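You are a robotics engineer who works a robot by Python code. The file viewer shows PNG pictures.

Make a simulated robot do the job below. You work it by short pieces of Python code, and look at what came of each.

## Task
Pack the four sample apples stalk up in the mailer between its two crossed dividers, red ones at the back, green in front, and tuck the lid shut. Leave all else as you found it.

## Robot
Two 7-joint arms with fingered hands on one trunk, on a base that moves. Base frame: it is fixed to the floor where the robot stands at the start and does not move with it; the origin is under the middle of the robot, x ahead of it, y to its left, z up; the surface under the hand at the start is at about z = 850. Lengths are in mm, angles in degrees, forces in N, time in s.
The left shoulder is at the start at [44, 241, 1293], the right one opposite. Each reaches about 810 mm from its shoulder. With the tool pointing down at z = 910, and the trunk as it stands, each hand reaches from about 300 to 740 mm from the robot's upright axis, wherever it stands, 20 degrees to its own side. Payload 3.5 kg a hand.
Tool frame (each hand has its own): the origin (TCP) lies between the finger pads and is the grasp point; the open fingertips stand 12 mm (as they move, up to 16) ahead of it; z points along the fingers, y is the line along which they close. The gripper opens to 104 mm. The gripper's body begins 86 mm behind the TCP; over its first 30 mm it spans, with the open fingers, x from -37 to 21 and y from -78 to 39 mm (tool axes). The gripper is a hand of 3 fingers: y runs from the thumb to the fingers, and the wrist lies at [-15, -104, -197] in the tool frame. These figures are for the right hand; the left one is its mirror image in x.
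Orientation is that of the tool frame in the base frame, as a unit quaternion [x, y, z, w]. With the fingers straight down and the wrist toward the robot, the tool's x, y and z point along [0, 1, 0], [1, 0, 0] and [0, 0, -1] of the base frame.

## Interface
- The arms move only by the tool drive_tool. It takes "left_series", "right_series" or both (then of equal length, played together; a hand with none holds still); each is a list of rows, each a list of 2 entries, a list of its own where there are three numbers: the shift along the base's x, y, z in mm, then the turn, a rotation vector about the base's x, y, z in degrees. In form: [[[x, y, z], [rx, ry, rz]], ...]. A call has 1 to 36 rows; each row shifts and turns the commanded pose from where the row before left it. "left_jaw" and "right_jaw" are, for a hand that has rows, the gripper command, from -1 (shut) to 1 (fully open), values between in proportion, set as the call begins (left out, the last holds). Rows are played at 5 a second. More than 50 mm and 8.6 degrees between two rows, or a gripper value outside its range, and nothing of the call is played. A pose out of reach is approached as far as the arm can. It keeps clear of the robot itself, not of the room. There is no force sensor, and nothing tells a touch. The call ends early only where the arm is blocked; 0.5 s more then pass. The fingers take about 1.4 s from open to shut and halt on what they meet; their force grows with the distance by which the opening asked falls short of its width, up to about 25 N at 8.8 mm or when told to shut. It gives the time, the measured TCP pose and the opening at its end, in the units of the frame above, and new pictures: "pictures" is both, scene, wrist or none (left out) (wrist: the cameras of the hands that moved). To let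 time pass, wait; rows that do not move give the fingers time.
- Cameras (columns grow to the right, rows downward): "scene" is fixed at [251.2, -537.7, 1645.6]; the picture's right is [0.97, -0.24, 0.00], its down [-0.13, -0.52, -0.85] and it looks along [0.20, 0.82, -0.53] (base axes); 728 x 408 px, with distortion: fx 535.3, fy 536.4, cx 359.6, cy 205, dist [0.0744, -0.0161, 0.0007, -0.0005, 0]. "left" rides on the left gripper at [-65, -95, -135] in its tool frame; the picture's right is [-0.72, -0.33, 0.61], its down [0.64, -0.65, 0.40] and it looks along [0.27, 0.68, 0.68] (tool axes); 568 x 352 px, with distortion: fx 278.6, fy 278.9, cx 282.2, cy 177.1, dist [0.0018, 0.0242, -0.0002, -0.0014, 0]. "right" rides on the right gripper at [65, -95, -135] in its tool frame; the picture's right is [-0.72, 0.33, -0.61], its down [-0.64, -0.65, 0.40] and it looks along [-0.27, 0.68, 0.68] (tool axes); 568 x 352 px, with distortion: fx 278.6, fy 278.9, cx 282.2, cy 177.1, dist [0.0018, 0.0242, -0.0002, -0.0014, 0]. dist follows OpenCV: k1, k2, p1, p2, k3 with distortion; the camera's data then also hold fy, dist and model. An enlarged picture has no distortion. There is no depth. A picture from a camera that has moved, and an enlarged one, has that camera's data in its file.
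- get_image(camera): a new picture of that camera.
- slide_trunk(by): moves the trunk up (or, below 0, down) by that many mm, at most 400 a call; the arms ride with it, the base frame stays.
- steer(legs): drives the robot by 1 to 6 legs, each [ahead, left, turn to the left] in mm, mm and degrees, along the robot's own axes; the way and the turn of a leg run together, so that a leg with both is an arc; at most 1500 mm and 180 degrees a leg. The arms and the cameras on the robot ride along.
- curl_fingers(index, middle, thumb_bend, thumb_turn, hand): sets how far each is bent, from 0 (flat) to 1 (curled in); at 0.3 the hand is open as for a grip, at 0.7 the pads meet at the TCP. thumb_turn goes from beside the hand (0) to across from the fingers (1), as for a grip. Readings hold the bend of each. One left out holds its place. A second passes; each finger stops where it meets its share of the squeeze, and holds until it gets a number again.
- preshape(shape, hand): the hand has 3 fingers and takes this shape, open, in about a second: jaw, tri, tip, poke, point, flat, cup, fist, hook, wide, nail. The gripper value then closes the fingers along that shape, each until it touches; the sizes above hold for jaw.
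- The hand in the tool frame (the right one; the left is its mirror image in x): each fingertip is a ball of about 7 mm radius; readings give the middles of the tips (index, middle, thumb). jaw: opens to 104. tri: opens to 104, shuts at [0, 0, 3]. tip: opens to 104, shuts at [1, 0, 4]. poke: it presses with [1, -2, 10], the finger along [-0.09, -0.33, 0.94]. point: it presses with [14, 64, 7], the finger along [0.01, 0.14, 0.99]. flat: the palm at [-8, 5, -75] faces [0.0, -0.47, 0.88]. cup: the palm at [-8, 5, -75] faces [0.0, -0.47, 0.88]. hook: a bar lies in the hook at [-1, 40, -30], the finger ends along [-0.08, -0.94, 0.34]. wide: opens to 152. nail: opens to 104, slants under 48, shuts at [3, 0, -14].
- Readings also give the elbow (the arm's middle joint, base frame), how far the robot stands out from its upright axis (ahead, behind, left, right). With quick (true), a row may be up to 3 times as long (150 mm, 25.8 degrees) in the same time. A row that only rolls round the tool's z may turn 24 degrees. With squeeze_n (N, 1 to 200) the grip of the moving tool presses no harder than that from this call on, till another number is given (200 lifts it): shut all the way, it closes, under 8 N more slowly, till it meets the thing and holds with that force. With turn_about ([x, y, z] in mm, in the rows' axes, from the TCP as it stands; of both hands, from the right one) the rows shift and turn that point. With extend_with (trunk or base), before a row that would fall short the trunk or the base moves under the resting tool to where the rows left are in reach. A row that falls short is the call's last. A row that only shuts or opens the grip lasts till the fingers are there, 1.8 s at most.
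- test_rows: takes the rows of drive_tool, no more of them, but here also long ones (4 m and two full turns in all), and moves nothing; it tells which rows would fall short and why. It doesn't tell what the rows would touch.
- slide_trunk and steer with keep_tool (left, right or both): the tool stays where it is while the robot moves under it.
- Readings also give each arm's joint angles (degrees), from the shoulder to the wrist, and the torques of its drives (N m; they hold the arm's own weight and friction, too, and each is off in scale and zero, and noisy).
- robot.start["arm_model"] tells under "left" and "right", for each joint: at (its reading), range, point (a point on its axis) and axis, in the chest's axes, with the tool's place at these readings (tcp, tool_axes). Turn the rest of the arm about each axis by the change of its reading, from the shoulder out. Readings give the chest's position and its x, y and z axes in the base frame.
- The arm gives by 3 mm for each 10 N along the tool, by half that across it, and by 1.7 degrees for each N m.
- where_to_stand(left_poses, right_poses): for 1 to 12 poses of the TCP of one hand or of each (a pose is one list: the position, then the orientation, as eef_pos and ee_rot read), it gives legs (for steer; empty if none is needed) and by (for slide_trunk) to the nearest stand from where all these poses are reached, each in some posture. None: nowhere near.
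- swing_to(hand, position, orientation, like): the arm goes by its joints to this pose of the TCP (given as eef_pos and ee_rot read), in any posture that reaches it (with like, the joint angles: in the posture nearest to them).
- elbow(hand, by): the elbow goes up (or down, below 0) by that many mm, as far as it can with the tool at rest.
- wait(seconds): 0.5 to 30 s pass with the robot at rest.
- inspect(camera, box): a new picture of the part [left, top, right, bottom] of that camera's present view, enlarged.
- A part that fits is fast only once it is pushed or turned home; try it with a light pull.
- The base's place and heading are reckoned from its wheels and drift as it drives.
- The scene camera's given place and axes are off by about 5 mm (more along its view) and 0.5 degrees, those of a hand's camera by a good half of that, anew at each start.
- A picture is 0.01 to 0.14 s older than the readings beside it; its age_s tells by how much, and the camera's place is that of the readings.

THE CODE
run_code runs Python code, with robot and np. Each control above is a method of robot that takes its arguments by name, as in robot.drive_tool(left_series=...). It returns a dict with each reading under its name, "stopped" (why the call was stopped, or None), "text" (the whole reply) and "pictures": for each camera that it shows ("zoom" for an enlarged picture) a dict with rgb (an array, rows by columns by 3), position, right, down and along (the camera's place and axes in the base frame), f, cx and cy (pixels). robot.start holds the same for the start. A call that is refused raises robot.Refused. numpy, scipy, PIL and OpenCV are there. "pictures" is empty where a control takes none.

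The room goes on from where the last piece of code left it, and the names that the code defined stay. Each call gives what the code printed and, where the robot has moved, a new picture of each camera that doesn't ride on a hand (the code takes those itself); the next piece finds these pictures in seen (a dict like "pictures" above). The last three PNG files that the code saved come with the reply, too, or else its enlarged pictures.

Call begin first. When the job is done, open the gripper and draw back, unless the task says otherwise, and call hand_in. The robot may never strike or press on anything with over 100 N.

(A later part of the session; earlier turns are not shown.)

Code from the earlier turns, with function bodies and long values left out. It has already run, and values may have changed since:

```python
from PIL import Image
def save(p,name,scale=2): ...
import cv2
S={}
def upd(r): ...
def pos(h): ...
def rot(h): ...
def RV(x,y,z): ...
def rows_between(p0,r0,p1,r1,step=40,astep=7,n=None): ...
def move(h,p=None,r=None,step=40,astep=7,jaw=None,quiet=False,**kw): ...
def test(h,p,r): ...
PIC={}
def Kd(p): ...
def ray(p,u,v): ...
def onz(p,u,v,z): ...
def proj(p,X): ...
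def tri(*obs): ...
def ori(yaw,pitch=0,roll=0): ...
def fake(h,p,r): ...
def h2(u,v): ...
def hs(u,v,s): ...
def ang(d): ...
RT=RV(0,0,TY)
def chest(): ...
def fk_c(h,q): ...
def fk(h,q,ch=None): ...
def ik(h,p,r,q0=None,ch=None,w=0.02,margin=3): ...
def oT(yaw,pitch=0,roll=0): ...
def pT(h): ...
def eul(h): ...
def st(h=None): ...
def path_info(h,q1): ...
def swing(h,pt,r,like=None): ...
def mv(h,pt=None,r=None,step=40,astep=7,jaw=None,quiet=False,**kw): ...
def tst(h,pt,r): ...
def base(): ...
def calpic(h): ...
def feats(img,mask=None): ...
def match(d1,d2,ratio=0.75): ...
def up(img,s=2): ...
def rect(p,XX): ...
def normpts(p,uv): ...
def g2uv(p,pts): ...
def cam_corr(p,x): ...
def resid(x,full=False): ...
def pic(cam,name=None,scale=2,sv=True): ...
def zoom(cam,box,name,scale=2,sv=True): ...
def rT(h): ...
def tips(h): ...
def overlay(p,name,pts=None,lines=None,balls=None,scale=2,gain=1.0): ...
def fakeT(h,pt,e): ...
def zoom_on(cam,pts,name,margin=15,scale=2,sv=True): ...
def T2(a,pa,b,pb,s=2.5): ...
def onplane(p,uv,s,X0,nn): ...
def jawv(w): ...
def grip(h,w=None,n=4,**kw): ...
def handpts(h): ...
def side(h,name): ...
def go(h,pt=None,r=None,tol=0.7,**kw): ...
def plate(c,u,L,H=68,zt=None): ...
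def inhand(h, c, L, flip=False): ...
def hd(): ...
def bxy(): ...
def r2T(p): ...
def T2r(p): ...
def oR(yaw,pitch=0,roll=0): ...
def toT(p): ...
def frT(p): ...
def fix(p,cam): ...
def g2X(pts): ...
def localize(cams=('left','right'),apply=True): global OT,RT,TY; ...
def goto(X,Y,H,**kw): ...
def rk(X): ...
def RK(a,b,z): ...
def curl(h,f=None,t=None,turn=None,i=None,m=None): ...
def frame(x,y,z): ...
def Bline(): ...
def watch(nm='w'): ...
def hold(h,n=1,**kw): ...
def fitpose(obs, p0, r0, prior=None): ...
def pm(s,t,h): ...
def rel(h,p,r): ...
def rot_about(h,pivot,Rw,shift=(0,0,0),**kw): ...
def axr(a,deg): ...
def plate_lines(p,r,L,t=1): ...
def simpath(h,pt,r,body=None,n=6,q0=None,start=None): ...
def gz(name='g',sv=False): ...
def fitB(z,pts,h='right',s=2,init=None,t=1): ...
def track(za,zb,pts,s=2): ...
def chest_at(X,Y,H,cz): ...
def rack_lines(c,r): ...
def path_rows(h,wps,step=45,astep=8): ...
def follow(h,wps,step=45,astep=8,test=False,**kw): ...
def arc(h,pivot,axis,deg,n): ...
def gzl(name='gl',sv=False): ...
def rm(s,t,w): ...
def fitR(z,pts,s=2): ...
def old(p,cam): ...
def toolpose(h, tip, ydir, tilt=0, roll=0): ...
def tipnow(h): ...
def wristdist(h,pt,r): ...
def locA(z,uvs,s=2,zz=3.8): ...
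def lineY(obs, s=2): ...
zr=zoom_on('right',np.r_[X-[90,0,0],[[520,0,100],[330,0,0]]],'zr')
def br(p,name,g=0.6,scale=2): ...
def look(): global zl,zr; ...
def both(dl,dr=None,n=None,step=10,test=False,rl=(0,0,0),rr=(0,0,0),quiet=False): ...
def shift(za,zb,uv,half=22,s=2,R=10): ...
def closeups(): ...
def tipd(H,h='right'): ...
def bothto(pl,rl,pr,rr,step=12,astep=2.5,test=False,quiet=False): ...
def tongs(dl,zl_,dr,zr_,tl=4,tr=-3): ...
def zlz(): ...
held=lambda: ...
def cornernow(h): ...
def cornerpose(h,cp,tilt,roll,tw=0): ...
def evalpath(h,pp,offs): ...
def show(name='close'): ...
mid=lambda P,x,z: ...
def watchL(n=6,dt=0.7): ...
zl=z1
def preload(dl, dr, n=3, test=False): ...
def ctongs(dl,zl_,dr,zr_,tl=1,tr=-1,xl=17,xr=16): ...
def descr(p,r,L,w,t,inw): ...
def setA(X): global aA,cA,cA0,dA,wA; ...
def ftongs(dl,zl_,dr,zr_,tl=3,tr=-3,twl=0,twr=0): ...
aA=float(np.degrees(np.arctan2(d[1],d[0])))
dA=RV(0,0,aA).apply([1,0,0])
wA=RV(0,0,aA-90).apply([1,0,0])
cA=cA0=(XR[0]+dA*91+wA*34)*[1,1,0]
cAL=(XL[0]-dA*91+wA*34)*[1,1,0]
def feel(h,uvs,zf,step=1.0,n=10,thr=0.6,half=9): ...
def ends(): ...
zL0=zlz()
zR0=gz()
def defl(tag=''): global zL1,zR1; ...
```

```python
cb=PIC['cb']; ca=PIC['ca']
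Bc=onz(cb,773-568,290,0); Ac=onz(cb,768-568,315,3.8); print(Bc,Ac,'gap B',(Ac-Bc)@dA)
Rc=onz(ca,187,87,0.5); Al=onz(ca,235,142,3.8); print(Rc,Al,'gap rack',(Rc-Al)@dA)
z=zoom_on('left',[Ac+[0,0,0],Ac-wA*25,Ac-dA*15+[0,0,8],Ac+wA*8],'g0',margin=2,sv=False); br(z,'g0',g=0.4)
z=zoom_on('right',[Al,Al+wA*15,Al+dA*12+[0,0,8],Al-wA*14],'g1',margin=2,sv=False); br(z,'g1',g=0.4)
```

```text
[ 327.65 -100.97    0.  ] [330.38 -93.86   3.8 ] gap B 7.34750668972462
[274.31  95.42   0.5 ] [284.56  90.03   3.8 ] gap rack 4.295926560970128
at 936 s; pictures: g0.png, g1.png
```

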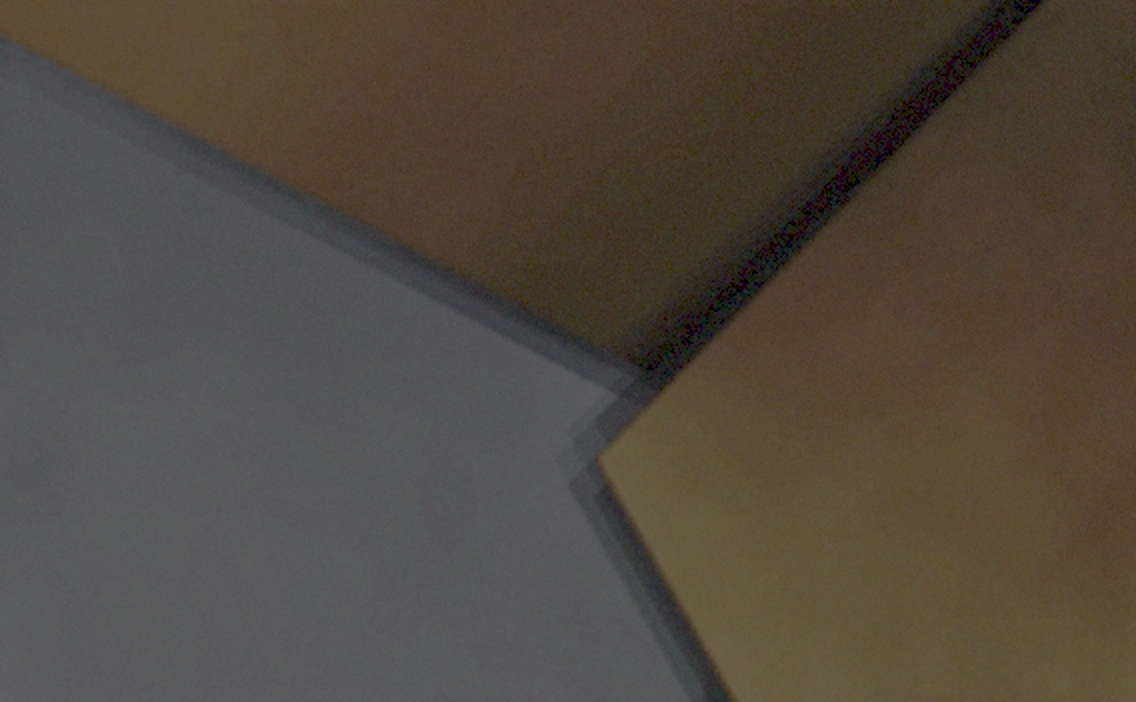

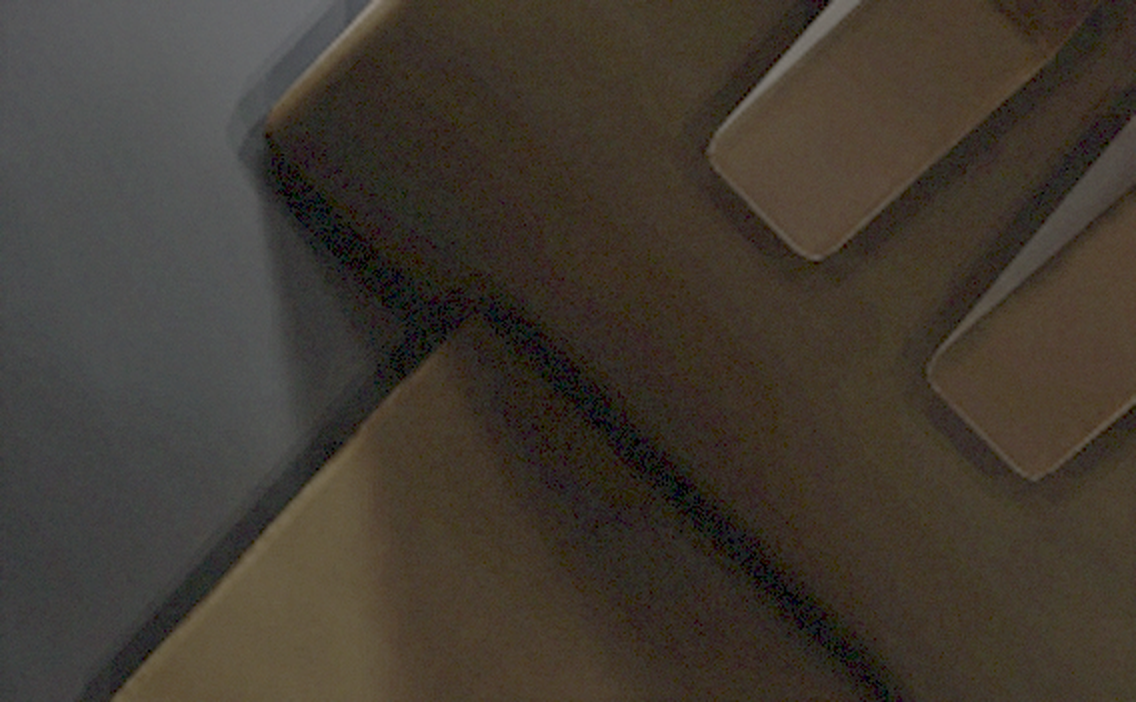

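```python
def tile(ims,name,cols=3,g=0.45,sc=0.66):
    ims=[cv2.resize(np.clip(255*(i['rgb']/255.)**g,0,255).astype(np.uint8),None,fx=sc,fy=sc,interpolation=cv2.INTER_AREA) for i in ims]
    while len(ims)%cols: ims.append(np.zeros_like(ims[0]))
    Image.fromarray(np.vstack([np.hstack(ims[i:i+cols]) for i in range(0,len(ims),cols)])).save(name+'.png')
bxB=lambda: zoom('left',[290,130,360,185],'x',sv=False)
bxR=lambda: zoom('right',[255,105,325,160],'y',sv=False)
IB=[bxB()];IR=[bxR()]
for k in range(8):
    both([0,0,1.2],quiet=True); defl(k); IB.append(bxB()); IR.append(bxR())
    if shift(zR0,zR1,(425,330),half=9,R=18)[1]<3: break
tile(IB,'c0'); tile(IR,'c1')
```

```text
0 t 936.2 gap -22.7 z [4.9 4. ] L [-4.5  -5.01  0.95] [ -3.1  -11.19   0.93] R [-3.16 11.16  0.85] [ 0.09 -4.62  0.93] 0.69
1 t 937.0 gap -23.6 z [6.2 5.1] L [-5.26 -5.75  0.94] [ -3.1  -11.89   0.94] R [-3.63 11.65  0.82] [ 0.15 -5.01  0.94] 0.69
2 t 937.7 gap -23.6 z [7.  5.7] L [-5.81 -5.72  0.94] [ -2.83 -12.41   0.93] R [-3.4  12.38  0.83] [ 0.13 -4.93  0.94] 0.69
3 t 938.2 gap -22.0 z [7.4 7.2] L [-4.87 -5.36  0.95] [ -2.82 -12.35   0.94] R [-4.3  11.31  0.84] [ 0.14 -4.95  0.95] 0.69
4 t 938.9 gap -22.7 z [9.7 8.5] L [-4.97 -5.33  0.94] [ -2.82 -12.24   0.93] R [-3.43 12.39  0.83] [ 0.14 -4.95  0.94] 0.69
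5 t 939.5 gap -24.0 z [10.9  9.3] L [-5.85 -5.84  0.95] [ -2.85 -13.06   0.93] R [-3.86 11.86  0.85] [ 0.17 -5.05  0.94] 0.69
6 t 940.1 gap -24.7 z [11.9 10.1] L [-5.37 -5.81  0.93] [ -3.05 -11.98   0.94] R [-2.85 12.81  0.83] [ 0.12 -5.02  0.95] 0.69
7 t 940.8 gap -24.1 z [13.4 12.7] L [-5.62 -5.85  0.94] [ -2.98 -12.56   0.94] R [-3.54 11.58  0.82] [ 0.1  -4.96  0.94] 0.69
at 941 s; pictures: scene, c0.png, c1.png
```

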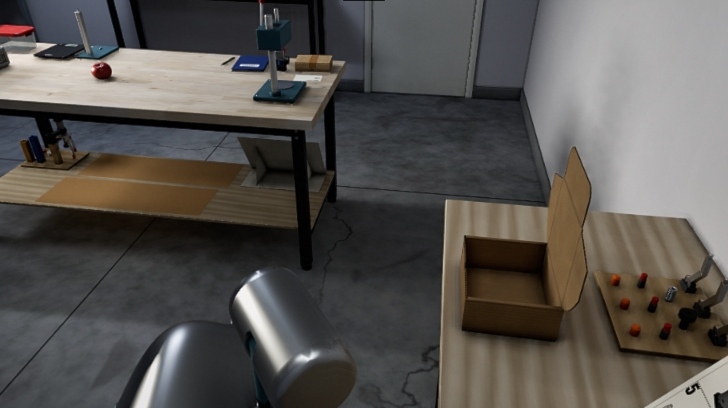

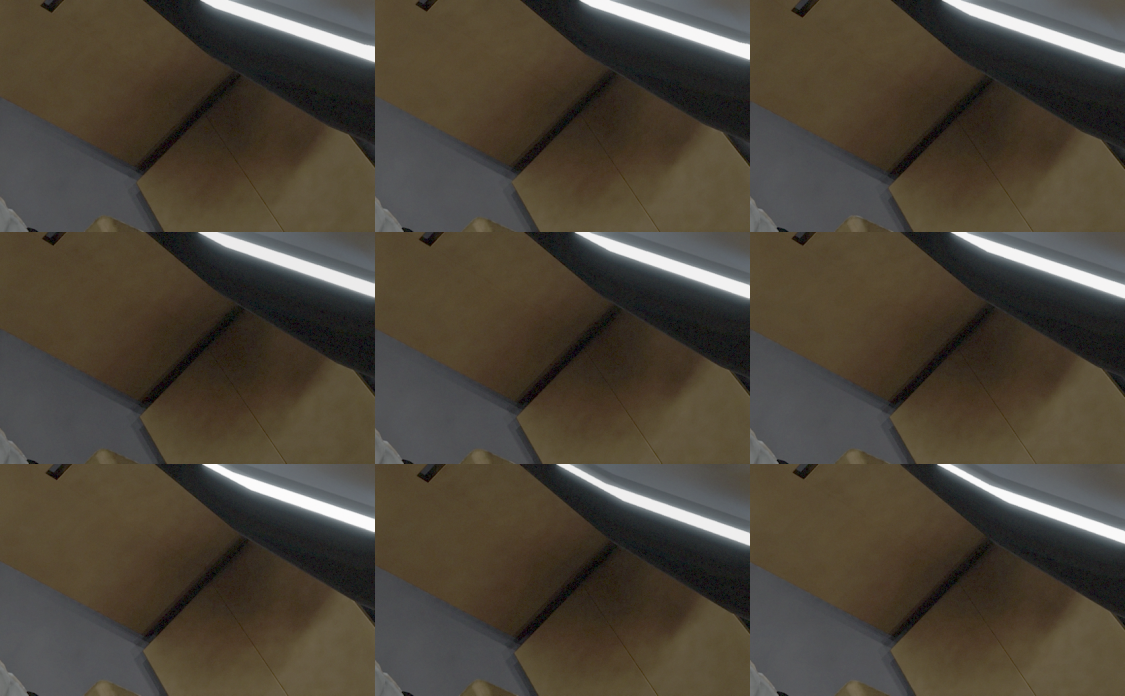

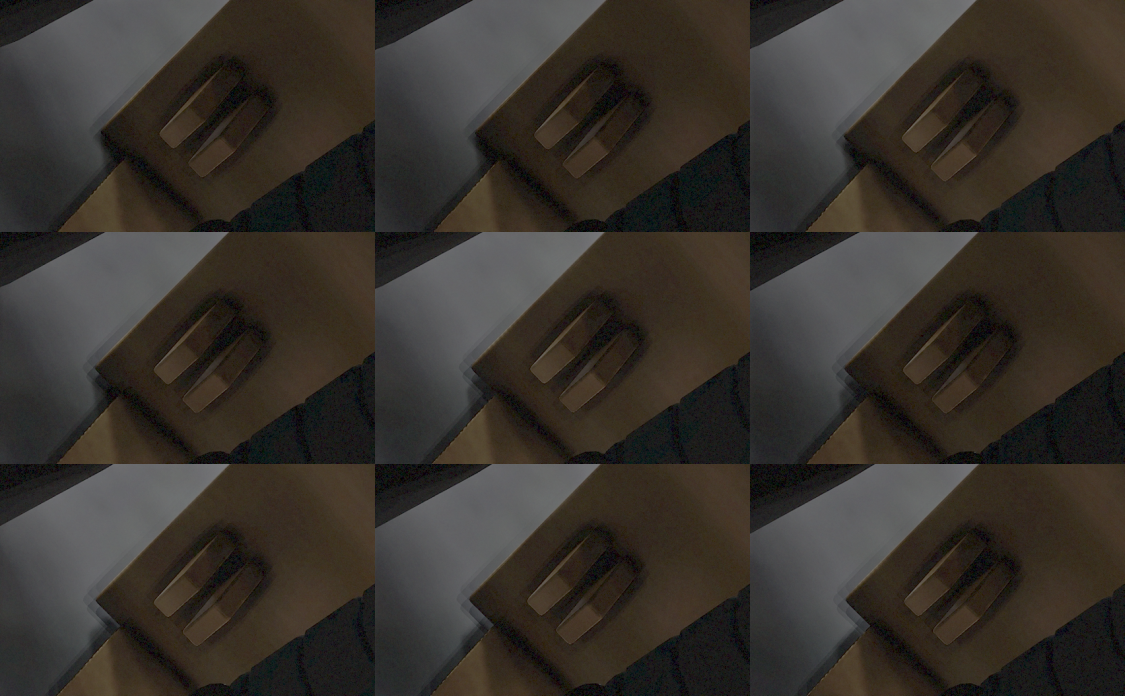

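```python
tot=np.array([288,70,0.])
print(wristdist('left',pT('left')+tot+[0,0,213],rot('left')),wristdist('right',pT('right')+tot+[0,0,213],rot('right')))
held=lambda: shift(zR0,zR1,(425,330),half=9,R=18)[1]>5 and shift(zL0,zL1,(122,545),half=8,R=18)[1]<-6
IB=[bxB()];IR=[bxR()]
for d,n in (([12,0,30],8),([25,10,60],10),([50,20,90],14),([50,20,58],11)):
    both(d,n=n,quiet=True); defl(d); IB.append(bxB()); IR.append(bxR())
    if not held(): print('lost?'); break
st(); tile(IB,'c0'); tile(IR,'c1')
pr=pic('right',sv=False); br(pr,'right',g=0.5)
```

```text
542.8935583485467 501.8442574820611
[12, 0, 30] t 942.9 gap -24.6 z [44.2 43.2] L [ -2.2 -18.    0.6] [ -2.9  -12.92   0.93] R [-3.55 11.56  0.82] [ 0.   -4.92  0.94] 0.69
[25, 10, 60] t 945.4 gap -24.4 z [105.1 102.7] L [ -0.22 -18.     0.72] [-2.15 -7.9   0.91] R [-4.7  10.84  0.82] [-0.02 -4.87  0.95] 0.69
[50, 20, 90] t 948.7 gap -22.2 z [191.8 192.2] L [ -0.31 -18.     0.68] [-18.    17.46   0.81] R [-7.97 -2.22  0.32] [-0.03 -4.78  0.94] 0.69
lost?
left T [395.3 122.7 361.6] ypr [-95.4   0.9   8.6] w 7.7 q [32, 18, -50, 97, 46, -62, -71] elb [167. 390. 608.] stop None
right T [381.7 -53.1 310.6] ypr [90.9 -5.3  4.5] w 5.3 q [6, 26, -21, 101, -133, 58, 115] elb [ 207. -292.  632.] stop None
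at 949 s; pictures: scene, c0.png, c1.png, right.png
```

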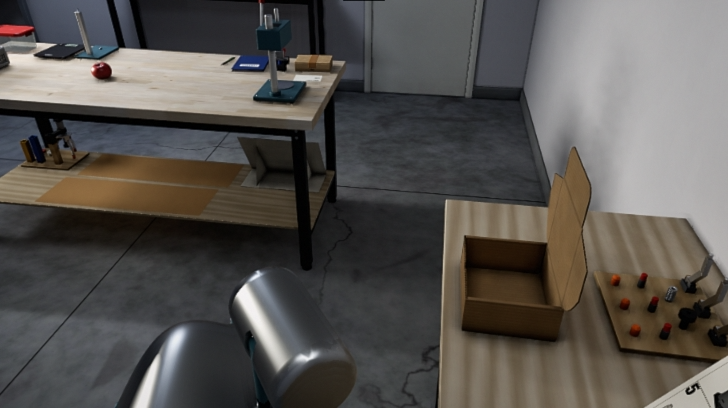

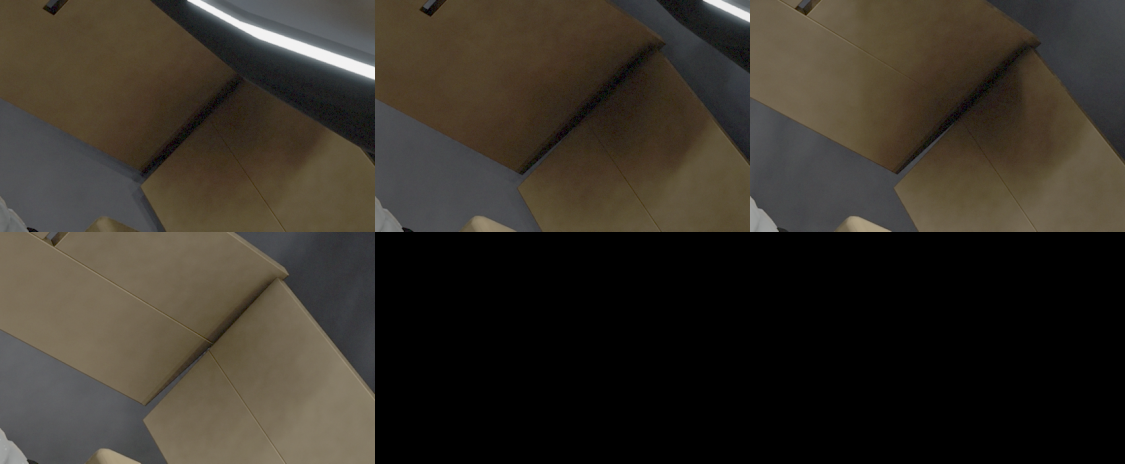

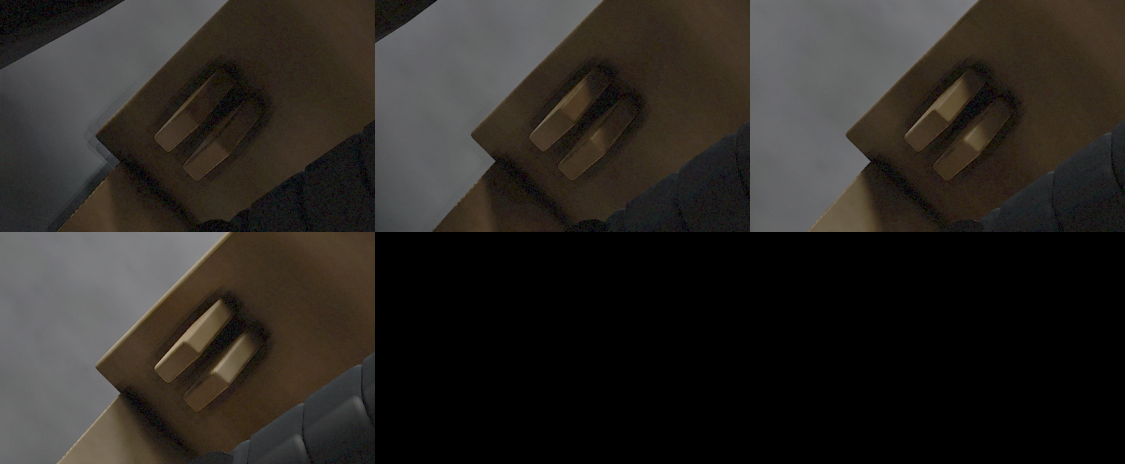

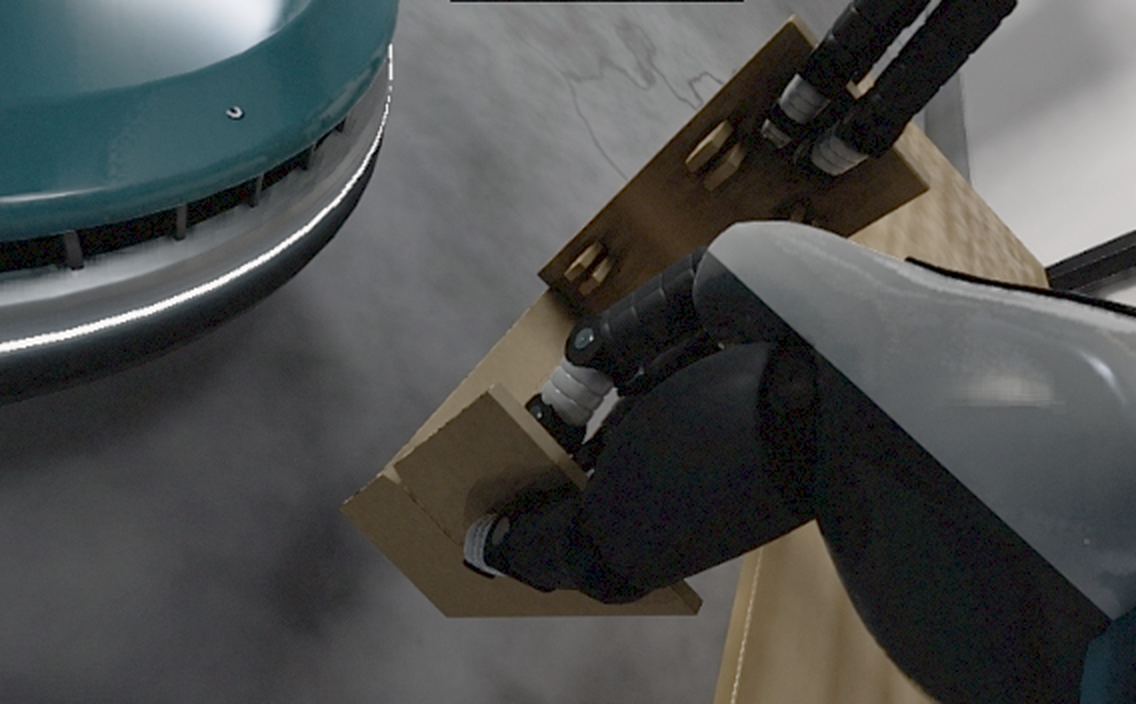

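```python
seg=[[2,0,3],[5,0,6],[8,0,8],[10,1,9],[11,1,9],[12,1,8],[13,1,7],[14,1,5],[14,1,2],[14,1,0]]+[[14,1,0]]*5+[[13,0,-2],[10,0,-3],[7,0,-3],[4,0,-2],[2,0,-1]]
print(np.sum(seg,0))
rows=[[RT.apply(np.array(s,float)).tolist(),[0,0,0]] for s in seg]
res=upd(robot.drive_tool(left_series=rows,right_series=rows)); st()
IB.append(bxB()); IR.append(bxR()); tile(IB,'c0'); tile(IR,'c1')
pr=pic('right',sv=False); br(pr,'right',g=0.5)
```

```text
[209  12  46]
left T [603.7 132.3 409.8] ypr [-95.4   1.1   8.6] w 7.3 q [65, -2, -44, 52, 61, -67, -87] elb [342. 329. 669.] stop None
right T [590.1 -41.6 356. ] ypr [90.9 -5.1  4.5] w 5.7 q [42, 22, -20, 74, -123, 73, 109] elb [ 374. -236.  627.] stop None
at 953 s; pictures: scene, c0.png, c1.png, right.png
```

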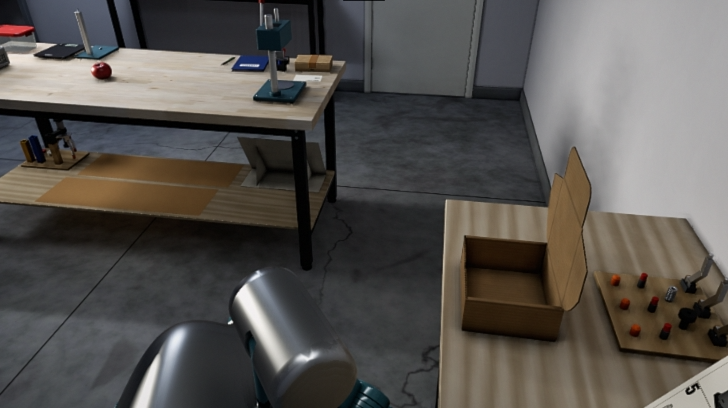

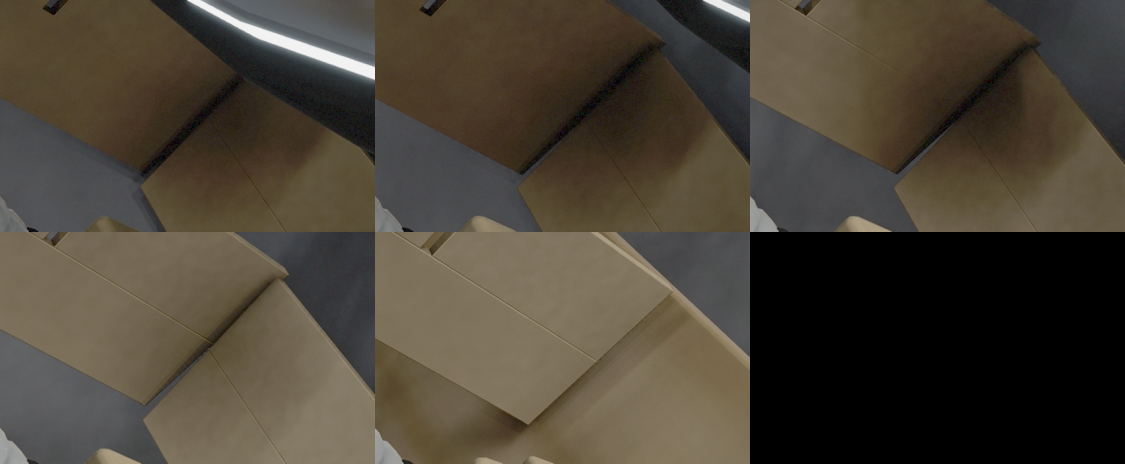

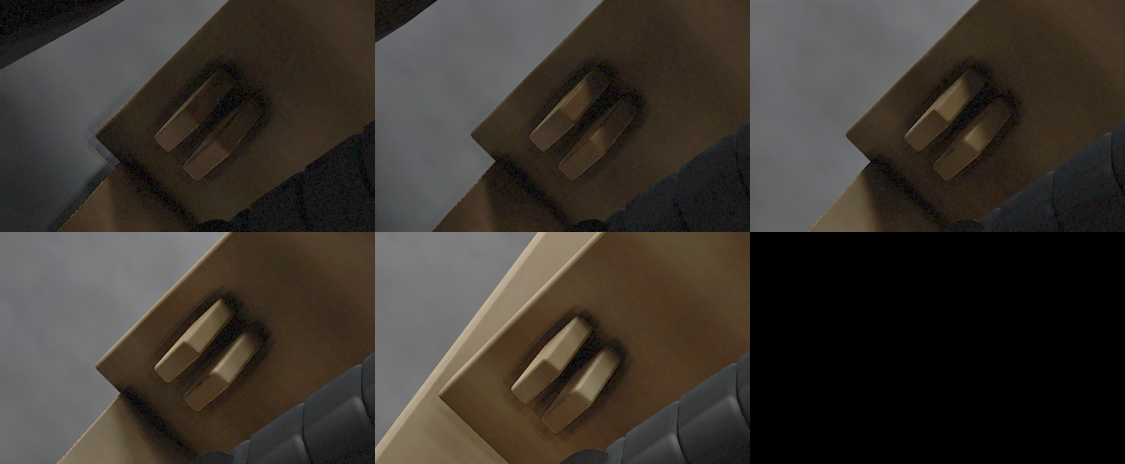

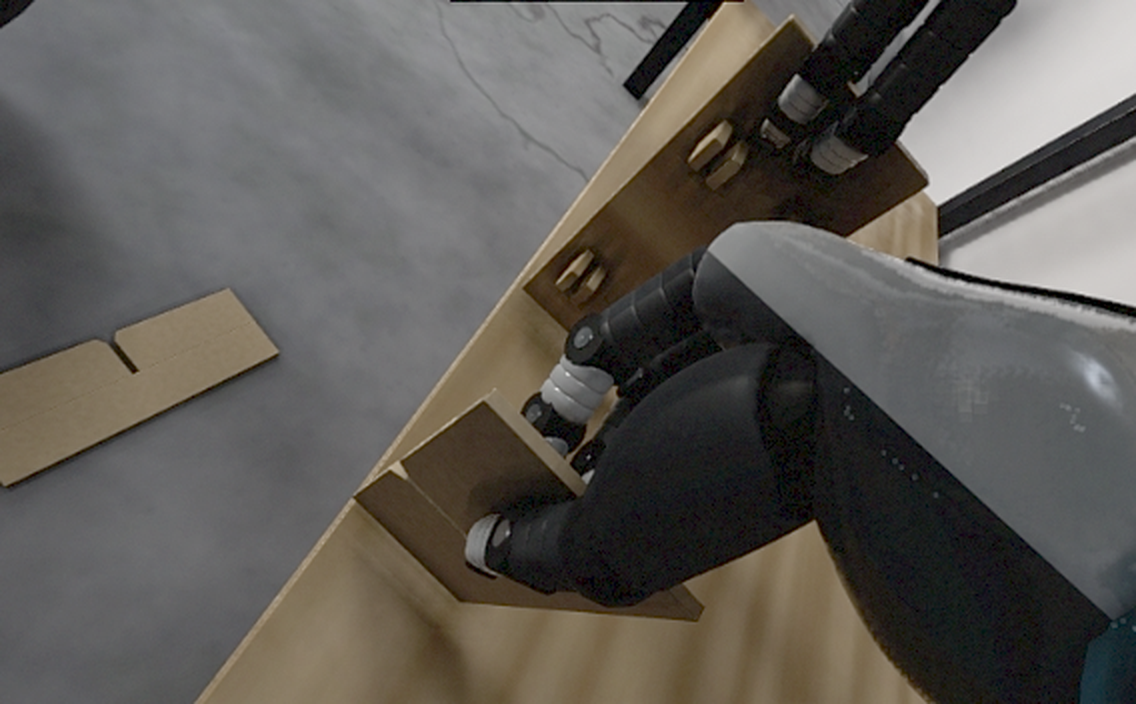

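```python
both([-150,0,25],n=10,quiet=True); st()
pr=pic('right',sv=False); br(pr,'right',g=0.6); pl=pic('left',sv=False); br(pl,'left',g=0.6)
```

```text
left T [453.7 133.8 435.4] ypr [-95.3   1.1   8.7] w 7.4 q [43, 17, -49, 102, 52, -72, -64] elb [223. 401. 618.] stop None
right T [439.5 -41.2 380.8] ypr [90.8 -5.1  4.5] w 5.7 q [15, 28, -20, 110, -131, 71, 125] elb [ 252. -296.  626.] stop None
at 956 s; pictures: scene, right.png, left.png
```

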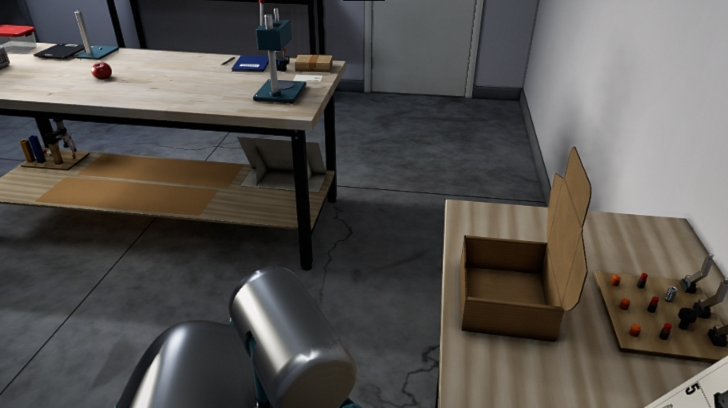

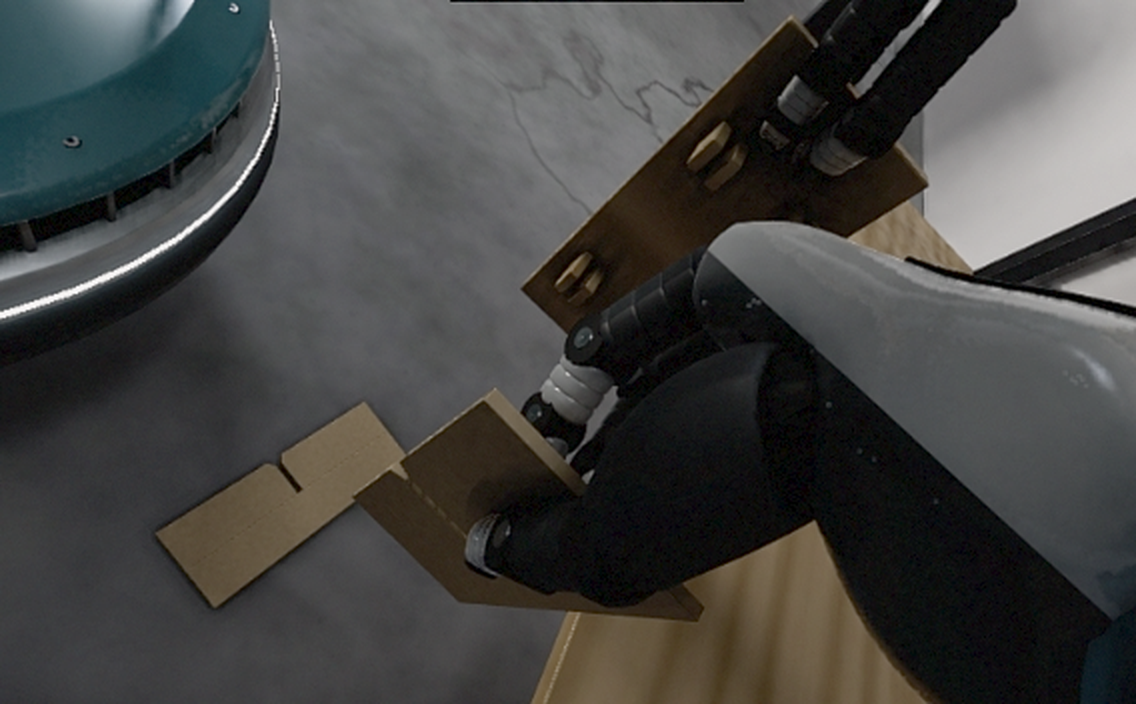

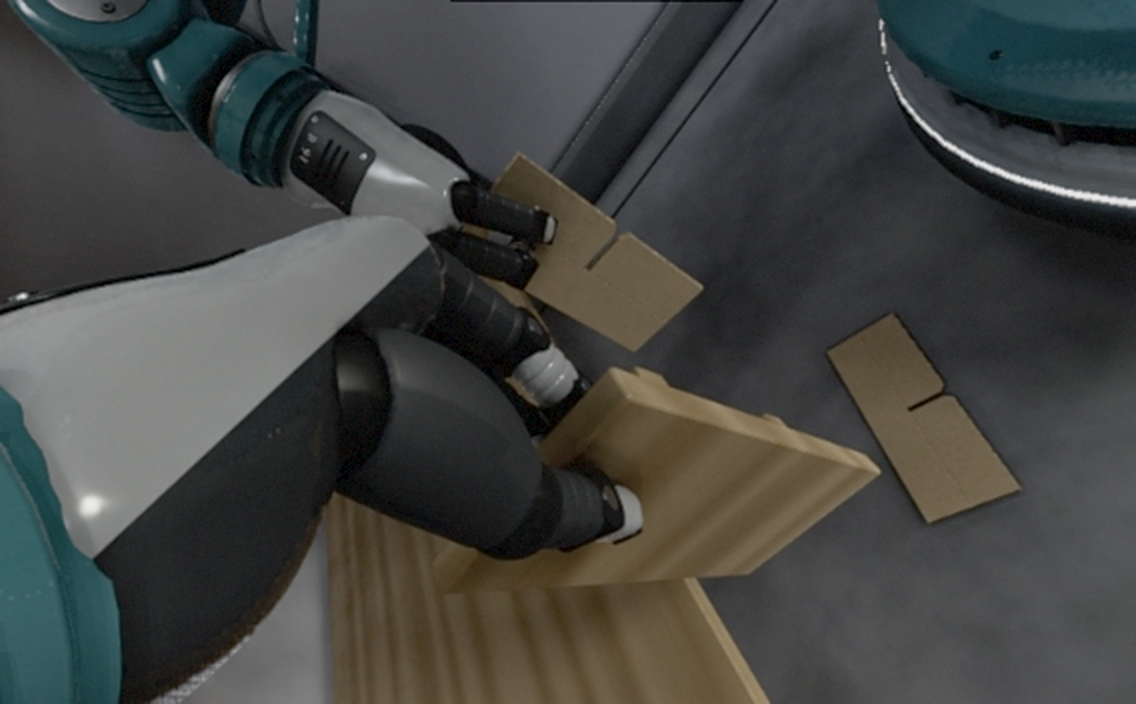

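```python
X2=locA(pl,[(893,313),(1020,489),(928,521),(827,352)]); setA(X2)
locA(pr,[(156,533),(363,402),(215,607)])
base()
hh=aA-71; pos_=cA-RV(0,0,hh).apply([285,-95,0]); print('stand',pos_,hh)
print('before: A in robot frame',RV(0,0,-13.5).apply(np.array([305.3,-6.2,0])-[15.5,35,0]),84.07-13.5)
```

```text
[[327.8  -67.48   3.8 ]
 [382.35 107.22   3.8 ]
 [447.31  85.89   3.8 ]
 [394.63 -88.18   3.8 ]]
A [388.02   9.36   0.  ] 72.90956643696292
[[329.65 -63.28   3.8 ]
 [382.34 110.41   3.8 ]
 [395.86 -83.74   3.8 ]]
base T [15.37 35.1 ] 13.536513655314986 out [521.0, 240.0, 378.0, 447.0] chest z 906.7
stand [100.02  94.81   0.  ] 1.909566436962919
before: A in robot frame [ 272.17 -107.71    0.  ] 70.57
at 956 s; pictures: none, as the robot has not moved
```

```python
dOld=RV(0,0,84.07).apply([1,0,0]); wOld=RV(0,0,-5.93).apply([1,0,0])
nm=dict(a=rm(-1,-1,1),a2=rm(-1,1,1),b=rm(1,-1,1),c=rm(1,-1,-1),d=rm(-1,-1,-1))
pts=dict(a=(421,245),a2=(394,197),b=(865,426),c=(644,578),d=(116,547))
R0_=frame(np.array([0,0,-1.]),-dOld,np.cross([0,0,-1.],-dOld))
p,r=fitpose([(zl,nm[k],uv,2) for k,uv in pts.items()],np.array([310,90,100.]),R0_); descr(p,r,98,43.5,4,-dOld)
e=[onz(zl,*hs(865,426,2),0.5),onz(zl,*hs(644,578,2),0.5)]; print('rack outer edge',e,np.degrees(np.arcsin((e[1]-e[0])@dOld/np.linalg.norm(e[1]-e[0]))))
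nm=dict(a=pm(-81,1,34),b=pm(-6.5,1,34),c=pm(6.5,1,34),e=pm(81,1,34),g=pm(81,1,-34),m=pm(-81,1,-34))
pts=dict(a=(671,241),b=(517,357),c=(500,372),e=(437,425),g=(606,600),m=(1005,600))
p,r=fitpose([(zr,nm[k],uv,2) for k,uv in pts.items()],np.array([295,-95,84.]),R0_); descr(p,r,81,34,-1.9,dOld)
# the rack's inner edge and A's end as the right camera saw them
e=[onz(ca,187,87,0.5),onz(ca,225,127,0.5)]; f=[onz(ca,235,142,3.8),onz(ca,385,272,3.8)]
for q in (e,f): print(q,np.degrees(np.arcsin((q[1]-q[0])@dOld/np.linalg.norm(q[1]-q[0]))))
```

```text
fit rms 1.93 max 3.5
corner [270.03  98.26   2.08] edge 30 mm on: d_in -0.4 dz -0.2 lean in -0.4
rack outer edge [array([272.21, 105.96,   0.5 ]), array([356.34,  98.19,   0.5 ])] 0.6525946477973041
fit rms 0.75 max 1.3
corner [262.76 -86.7    1.54] edge 30 mm on: d_in -2.6 dz 0.0 lean in 2.0
[array([274.31,  95.42,   0.5 ]), array([282.53,  94.2 ,   0.5 ])] -2.5035277977772616
[array([284.56,  90.03,   3.8 ]), array([314.85,  89.64,   3.8 ])] 5.180290766190853
at 956 s; pictures: none, as the robot has not moved
```

```python
both([-100,-40,0],n=8,quiet=True)
goto(15.4,35.1,2.5); goto(93,90,2.5); st()
pr=pic('right',sv=False); br(pr,'right',g=0.6); pl=pic('left',sv=False); br(pl,'left',g=0.6)
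```

```text
base T [16.48 34.27] 2.7365136553149867 out [414.0, 240.0, 390.0, 473.0] chest z 907.1
base T [98.07 89.68] 2.6365136553149853 out [415.0, 240.0, 391.0, 472.0] chest z 905.1
left T [437.8  84.6 433.2] ypr [-106.2    1.2    8.5] w 7.4 q [30, 20, -56, 116, 38, -70, -54] elb [298. 419. 610.] stop None
right T [392.2 -82.7 381.1] ypr [79.9 -5.5  4.4] w 5.7 q [-7, 33, -15, 122, -134, 61, 123] elb [ 174. -308.  673.] stop None
at 960 s; pictures: scene, right.png, left.png
```

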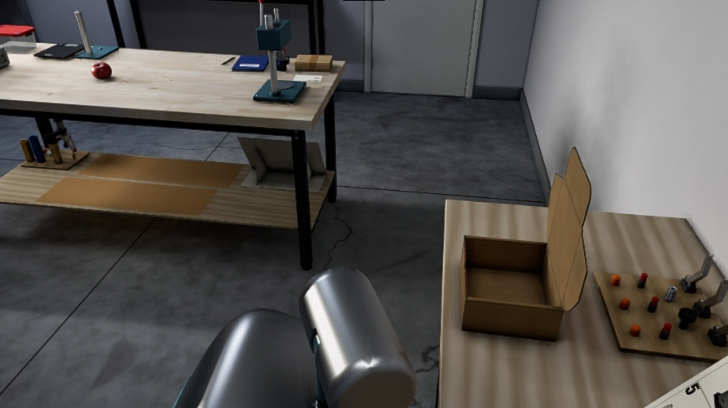

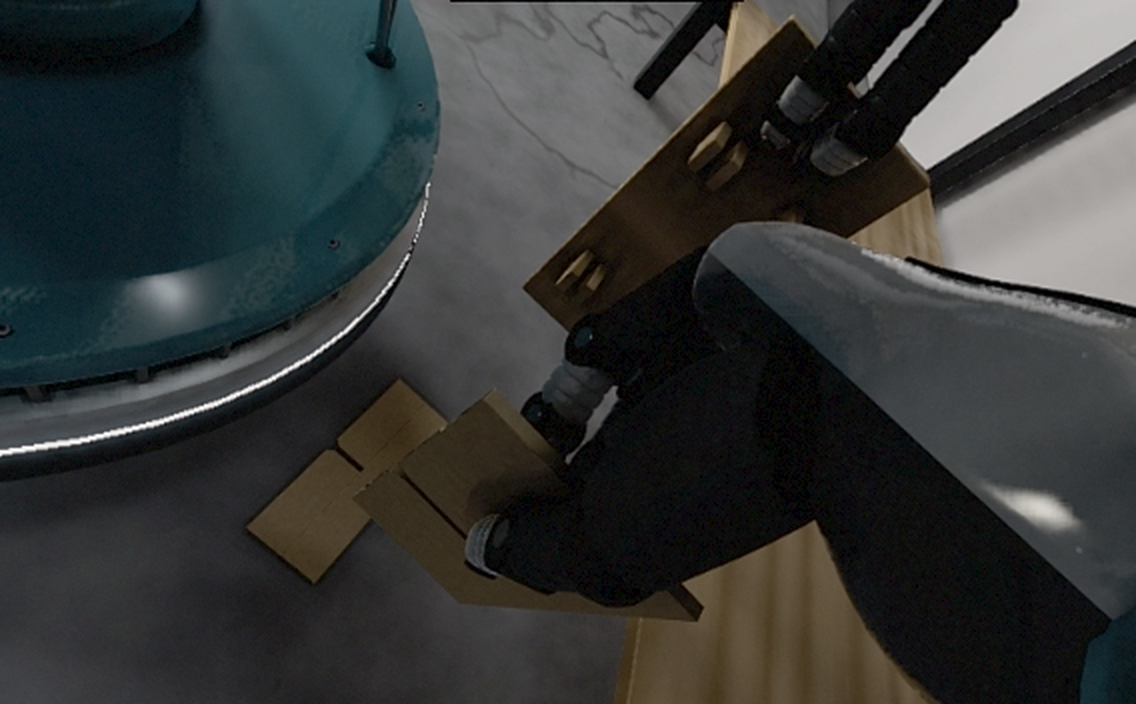

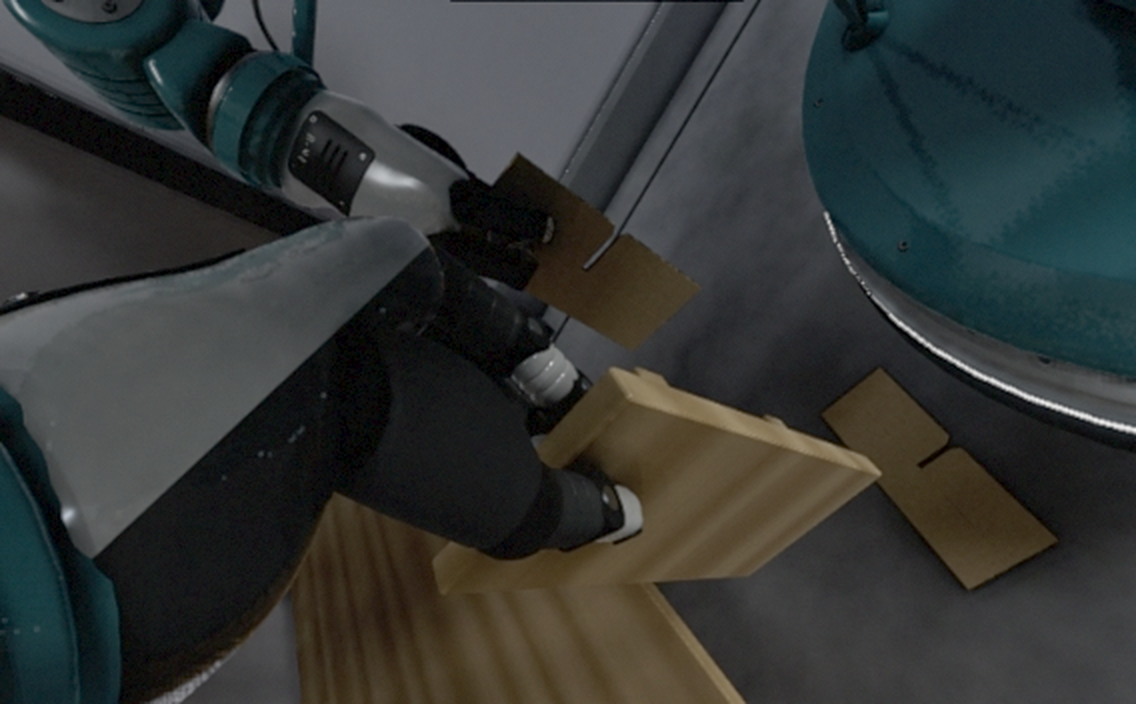

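```python
X2=locA(pl,[(879,368),(1058,540),(968,589),(821,415)]); setA(X2); cAL=cA.copy()
RR=2.0
def mtongs(dl,zl_,dr,zr_,tl=2,tr=-1,xl=0,xr=0,twl=0,twr=0):
    return (*toolpose('left',cAL+dA*(dl+4)+wA*xl+[0,0,zl_],aA+180+twl,tl,0),*cornerpose('right',cA-dA*dr+wA*xr+[0,0,zr_],tr,RR,twr))
P_=mtongs(80,4,80,3,tl=6,tr=-5); print(wristdist('left',*P_[:2]),wristdist('right',*P_[2:]))
bothto(*mtongs(118,40,115,40),quiet=True); st()
look(); pr=pic('right',sv=False); br(pr,'right',g=0.5)
```

```text
[[330.63 -68.01   3.8 ]
 [383.05 107.22   3.8 ]
 [450.06  86.89   3.8 ]
 [397.53 -87.49   3.8 ]]
A [390.31   9.65   0.  ] 73.29124585686598
562.716229262085 576.2634870994408
left T [420.1 127.2 210.7] ypr [-106.2   -3.6    9.3] w 7.3 q [32, 14, -63, 64, 52, -33, -86] elb [301. 386. 598.] stop None
right T [385.1 -96.  159.2] ypr [ 79.8 -11.4   3.3] w 5.7 q [14, 16, -25, 58, -124, 35, 88] elb [ 256. -213.  607.] stop None
at 964 s; pictures: scene, zl.png, zr.png, right.png
```

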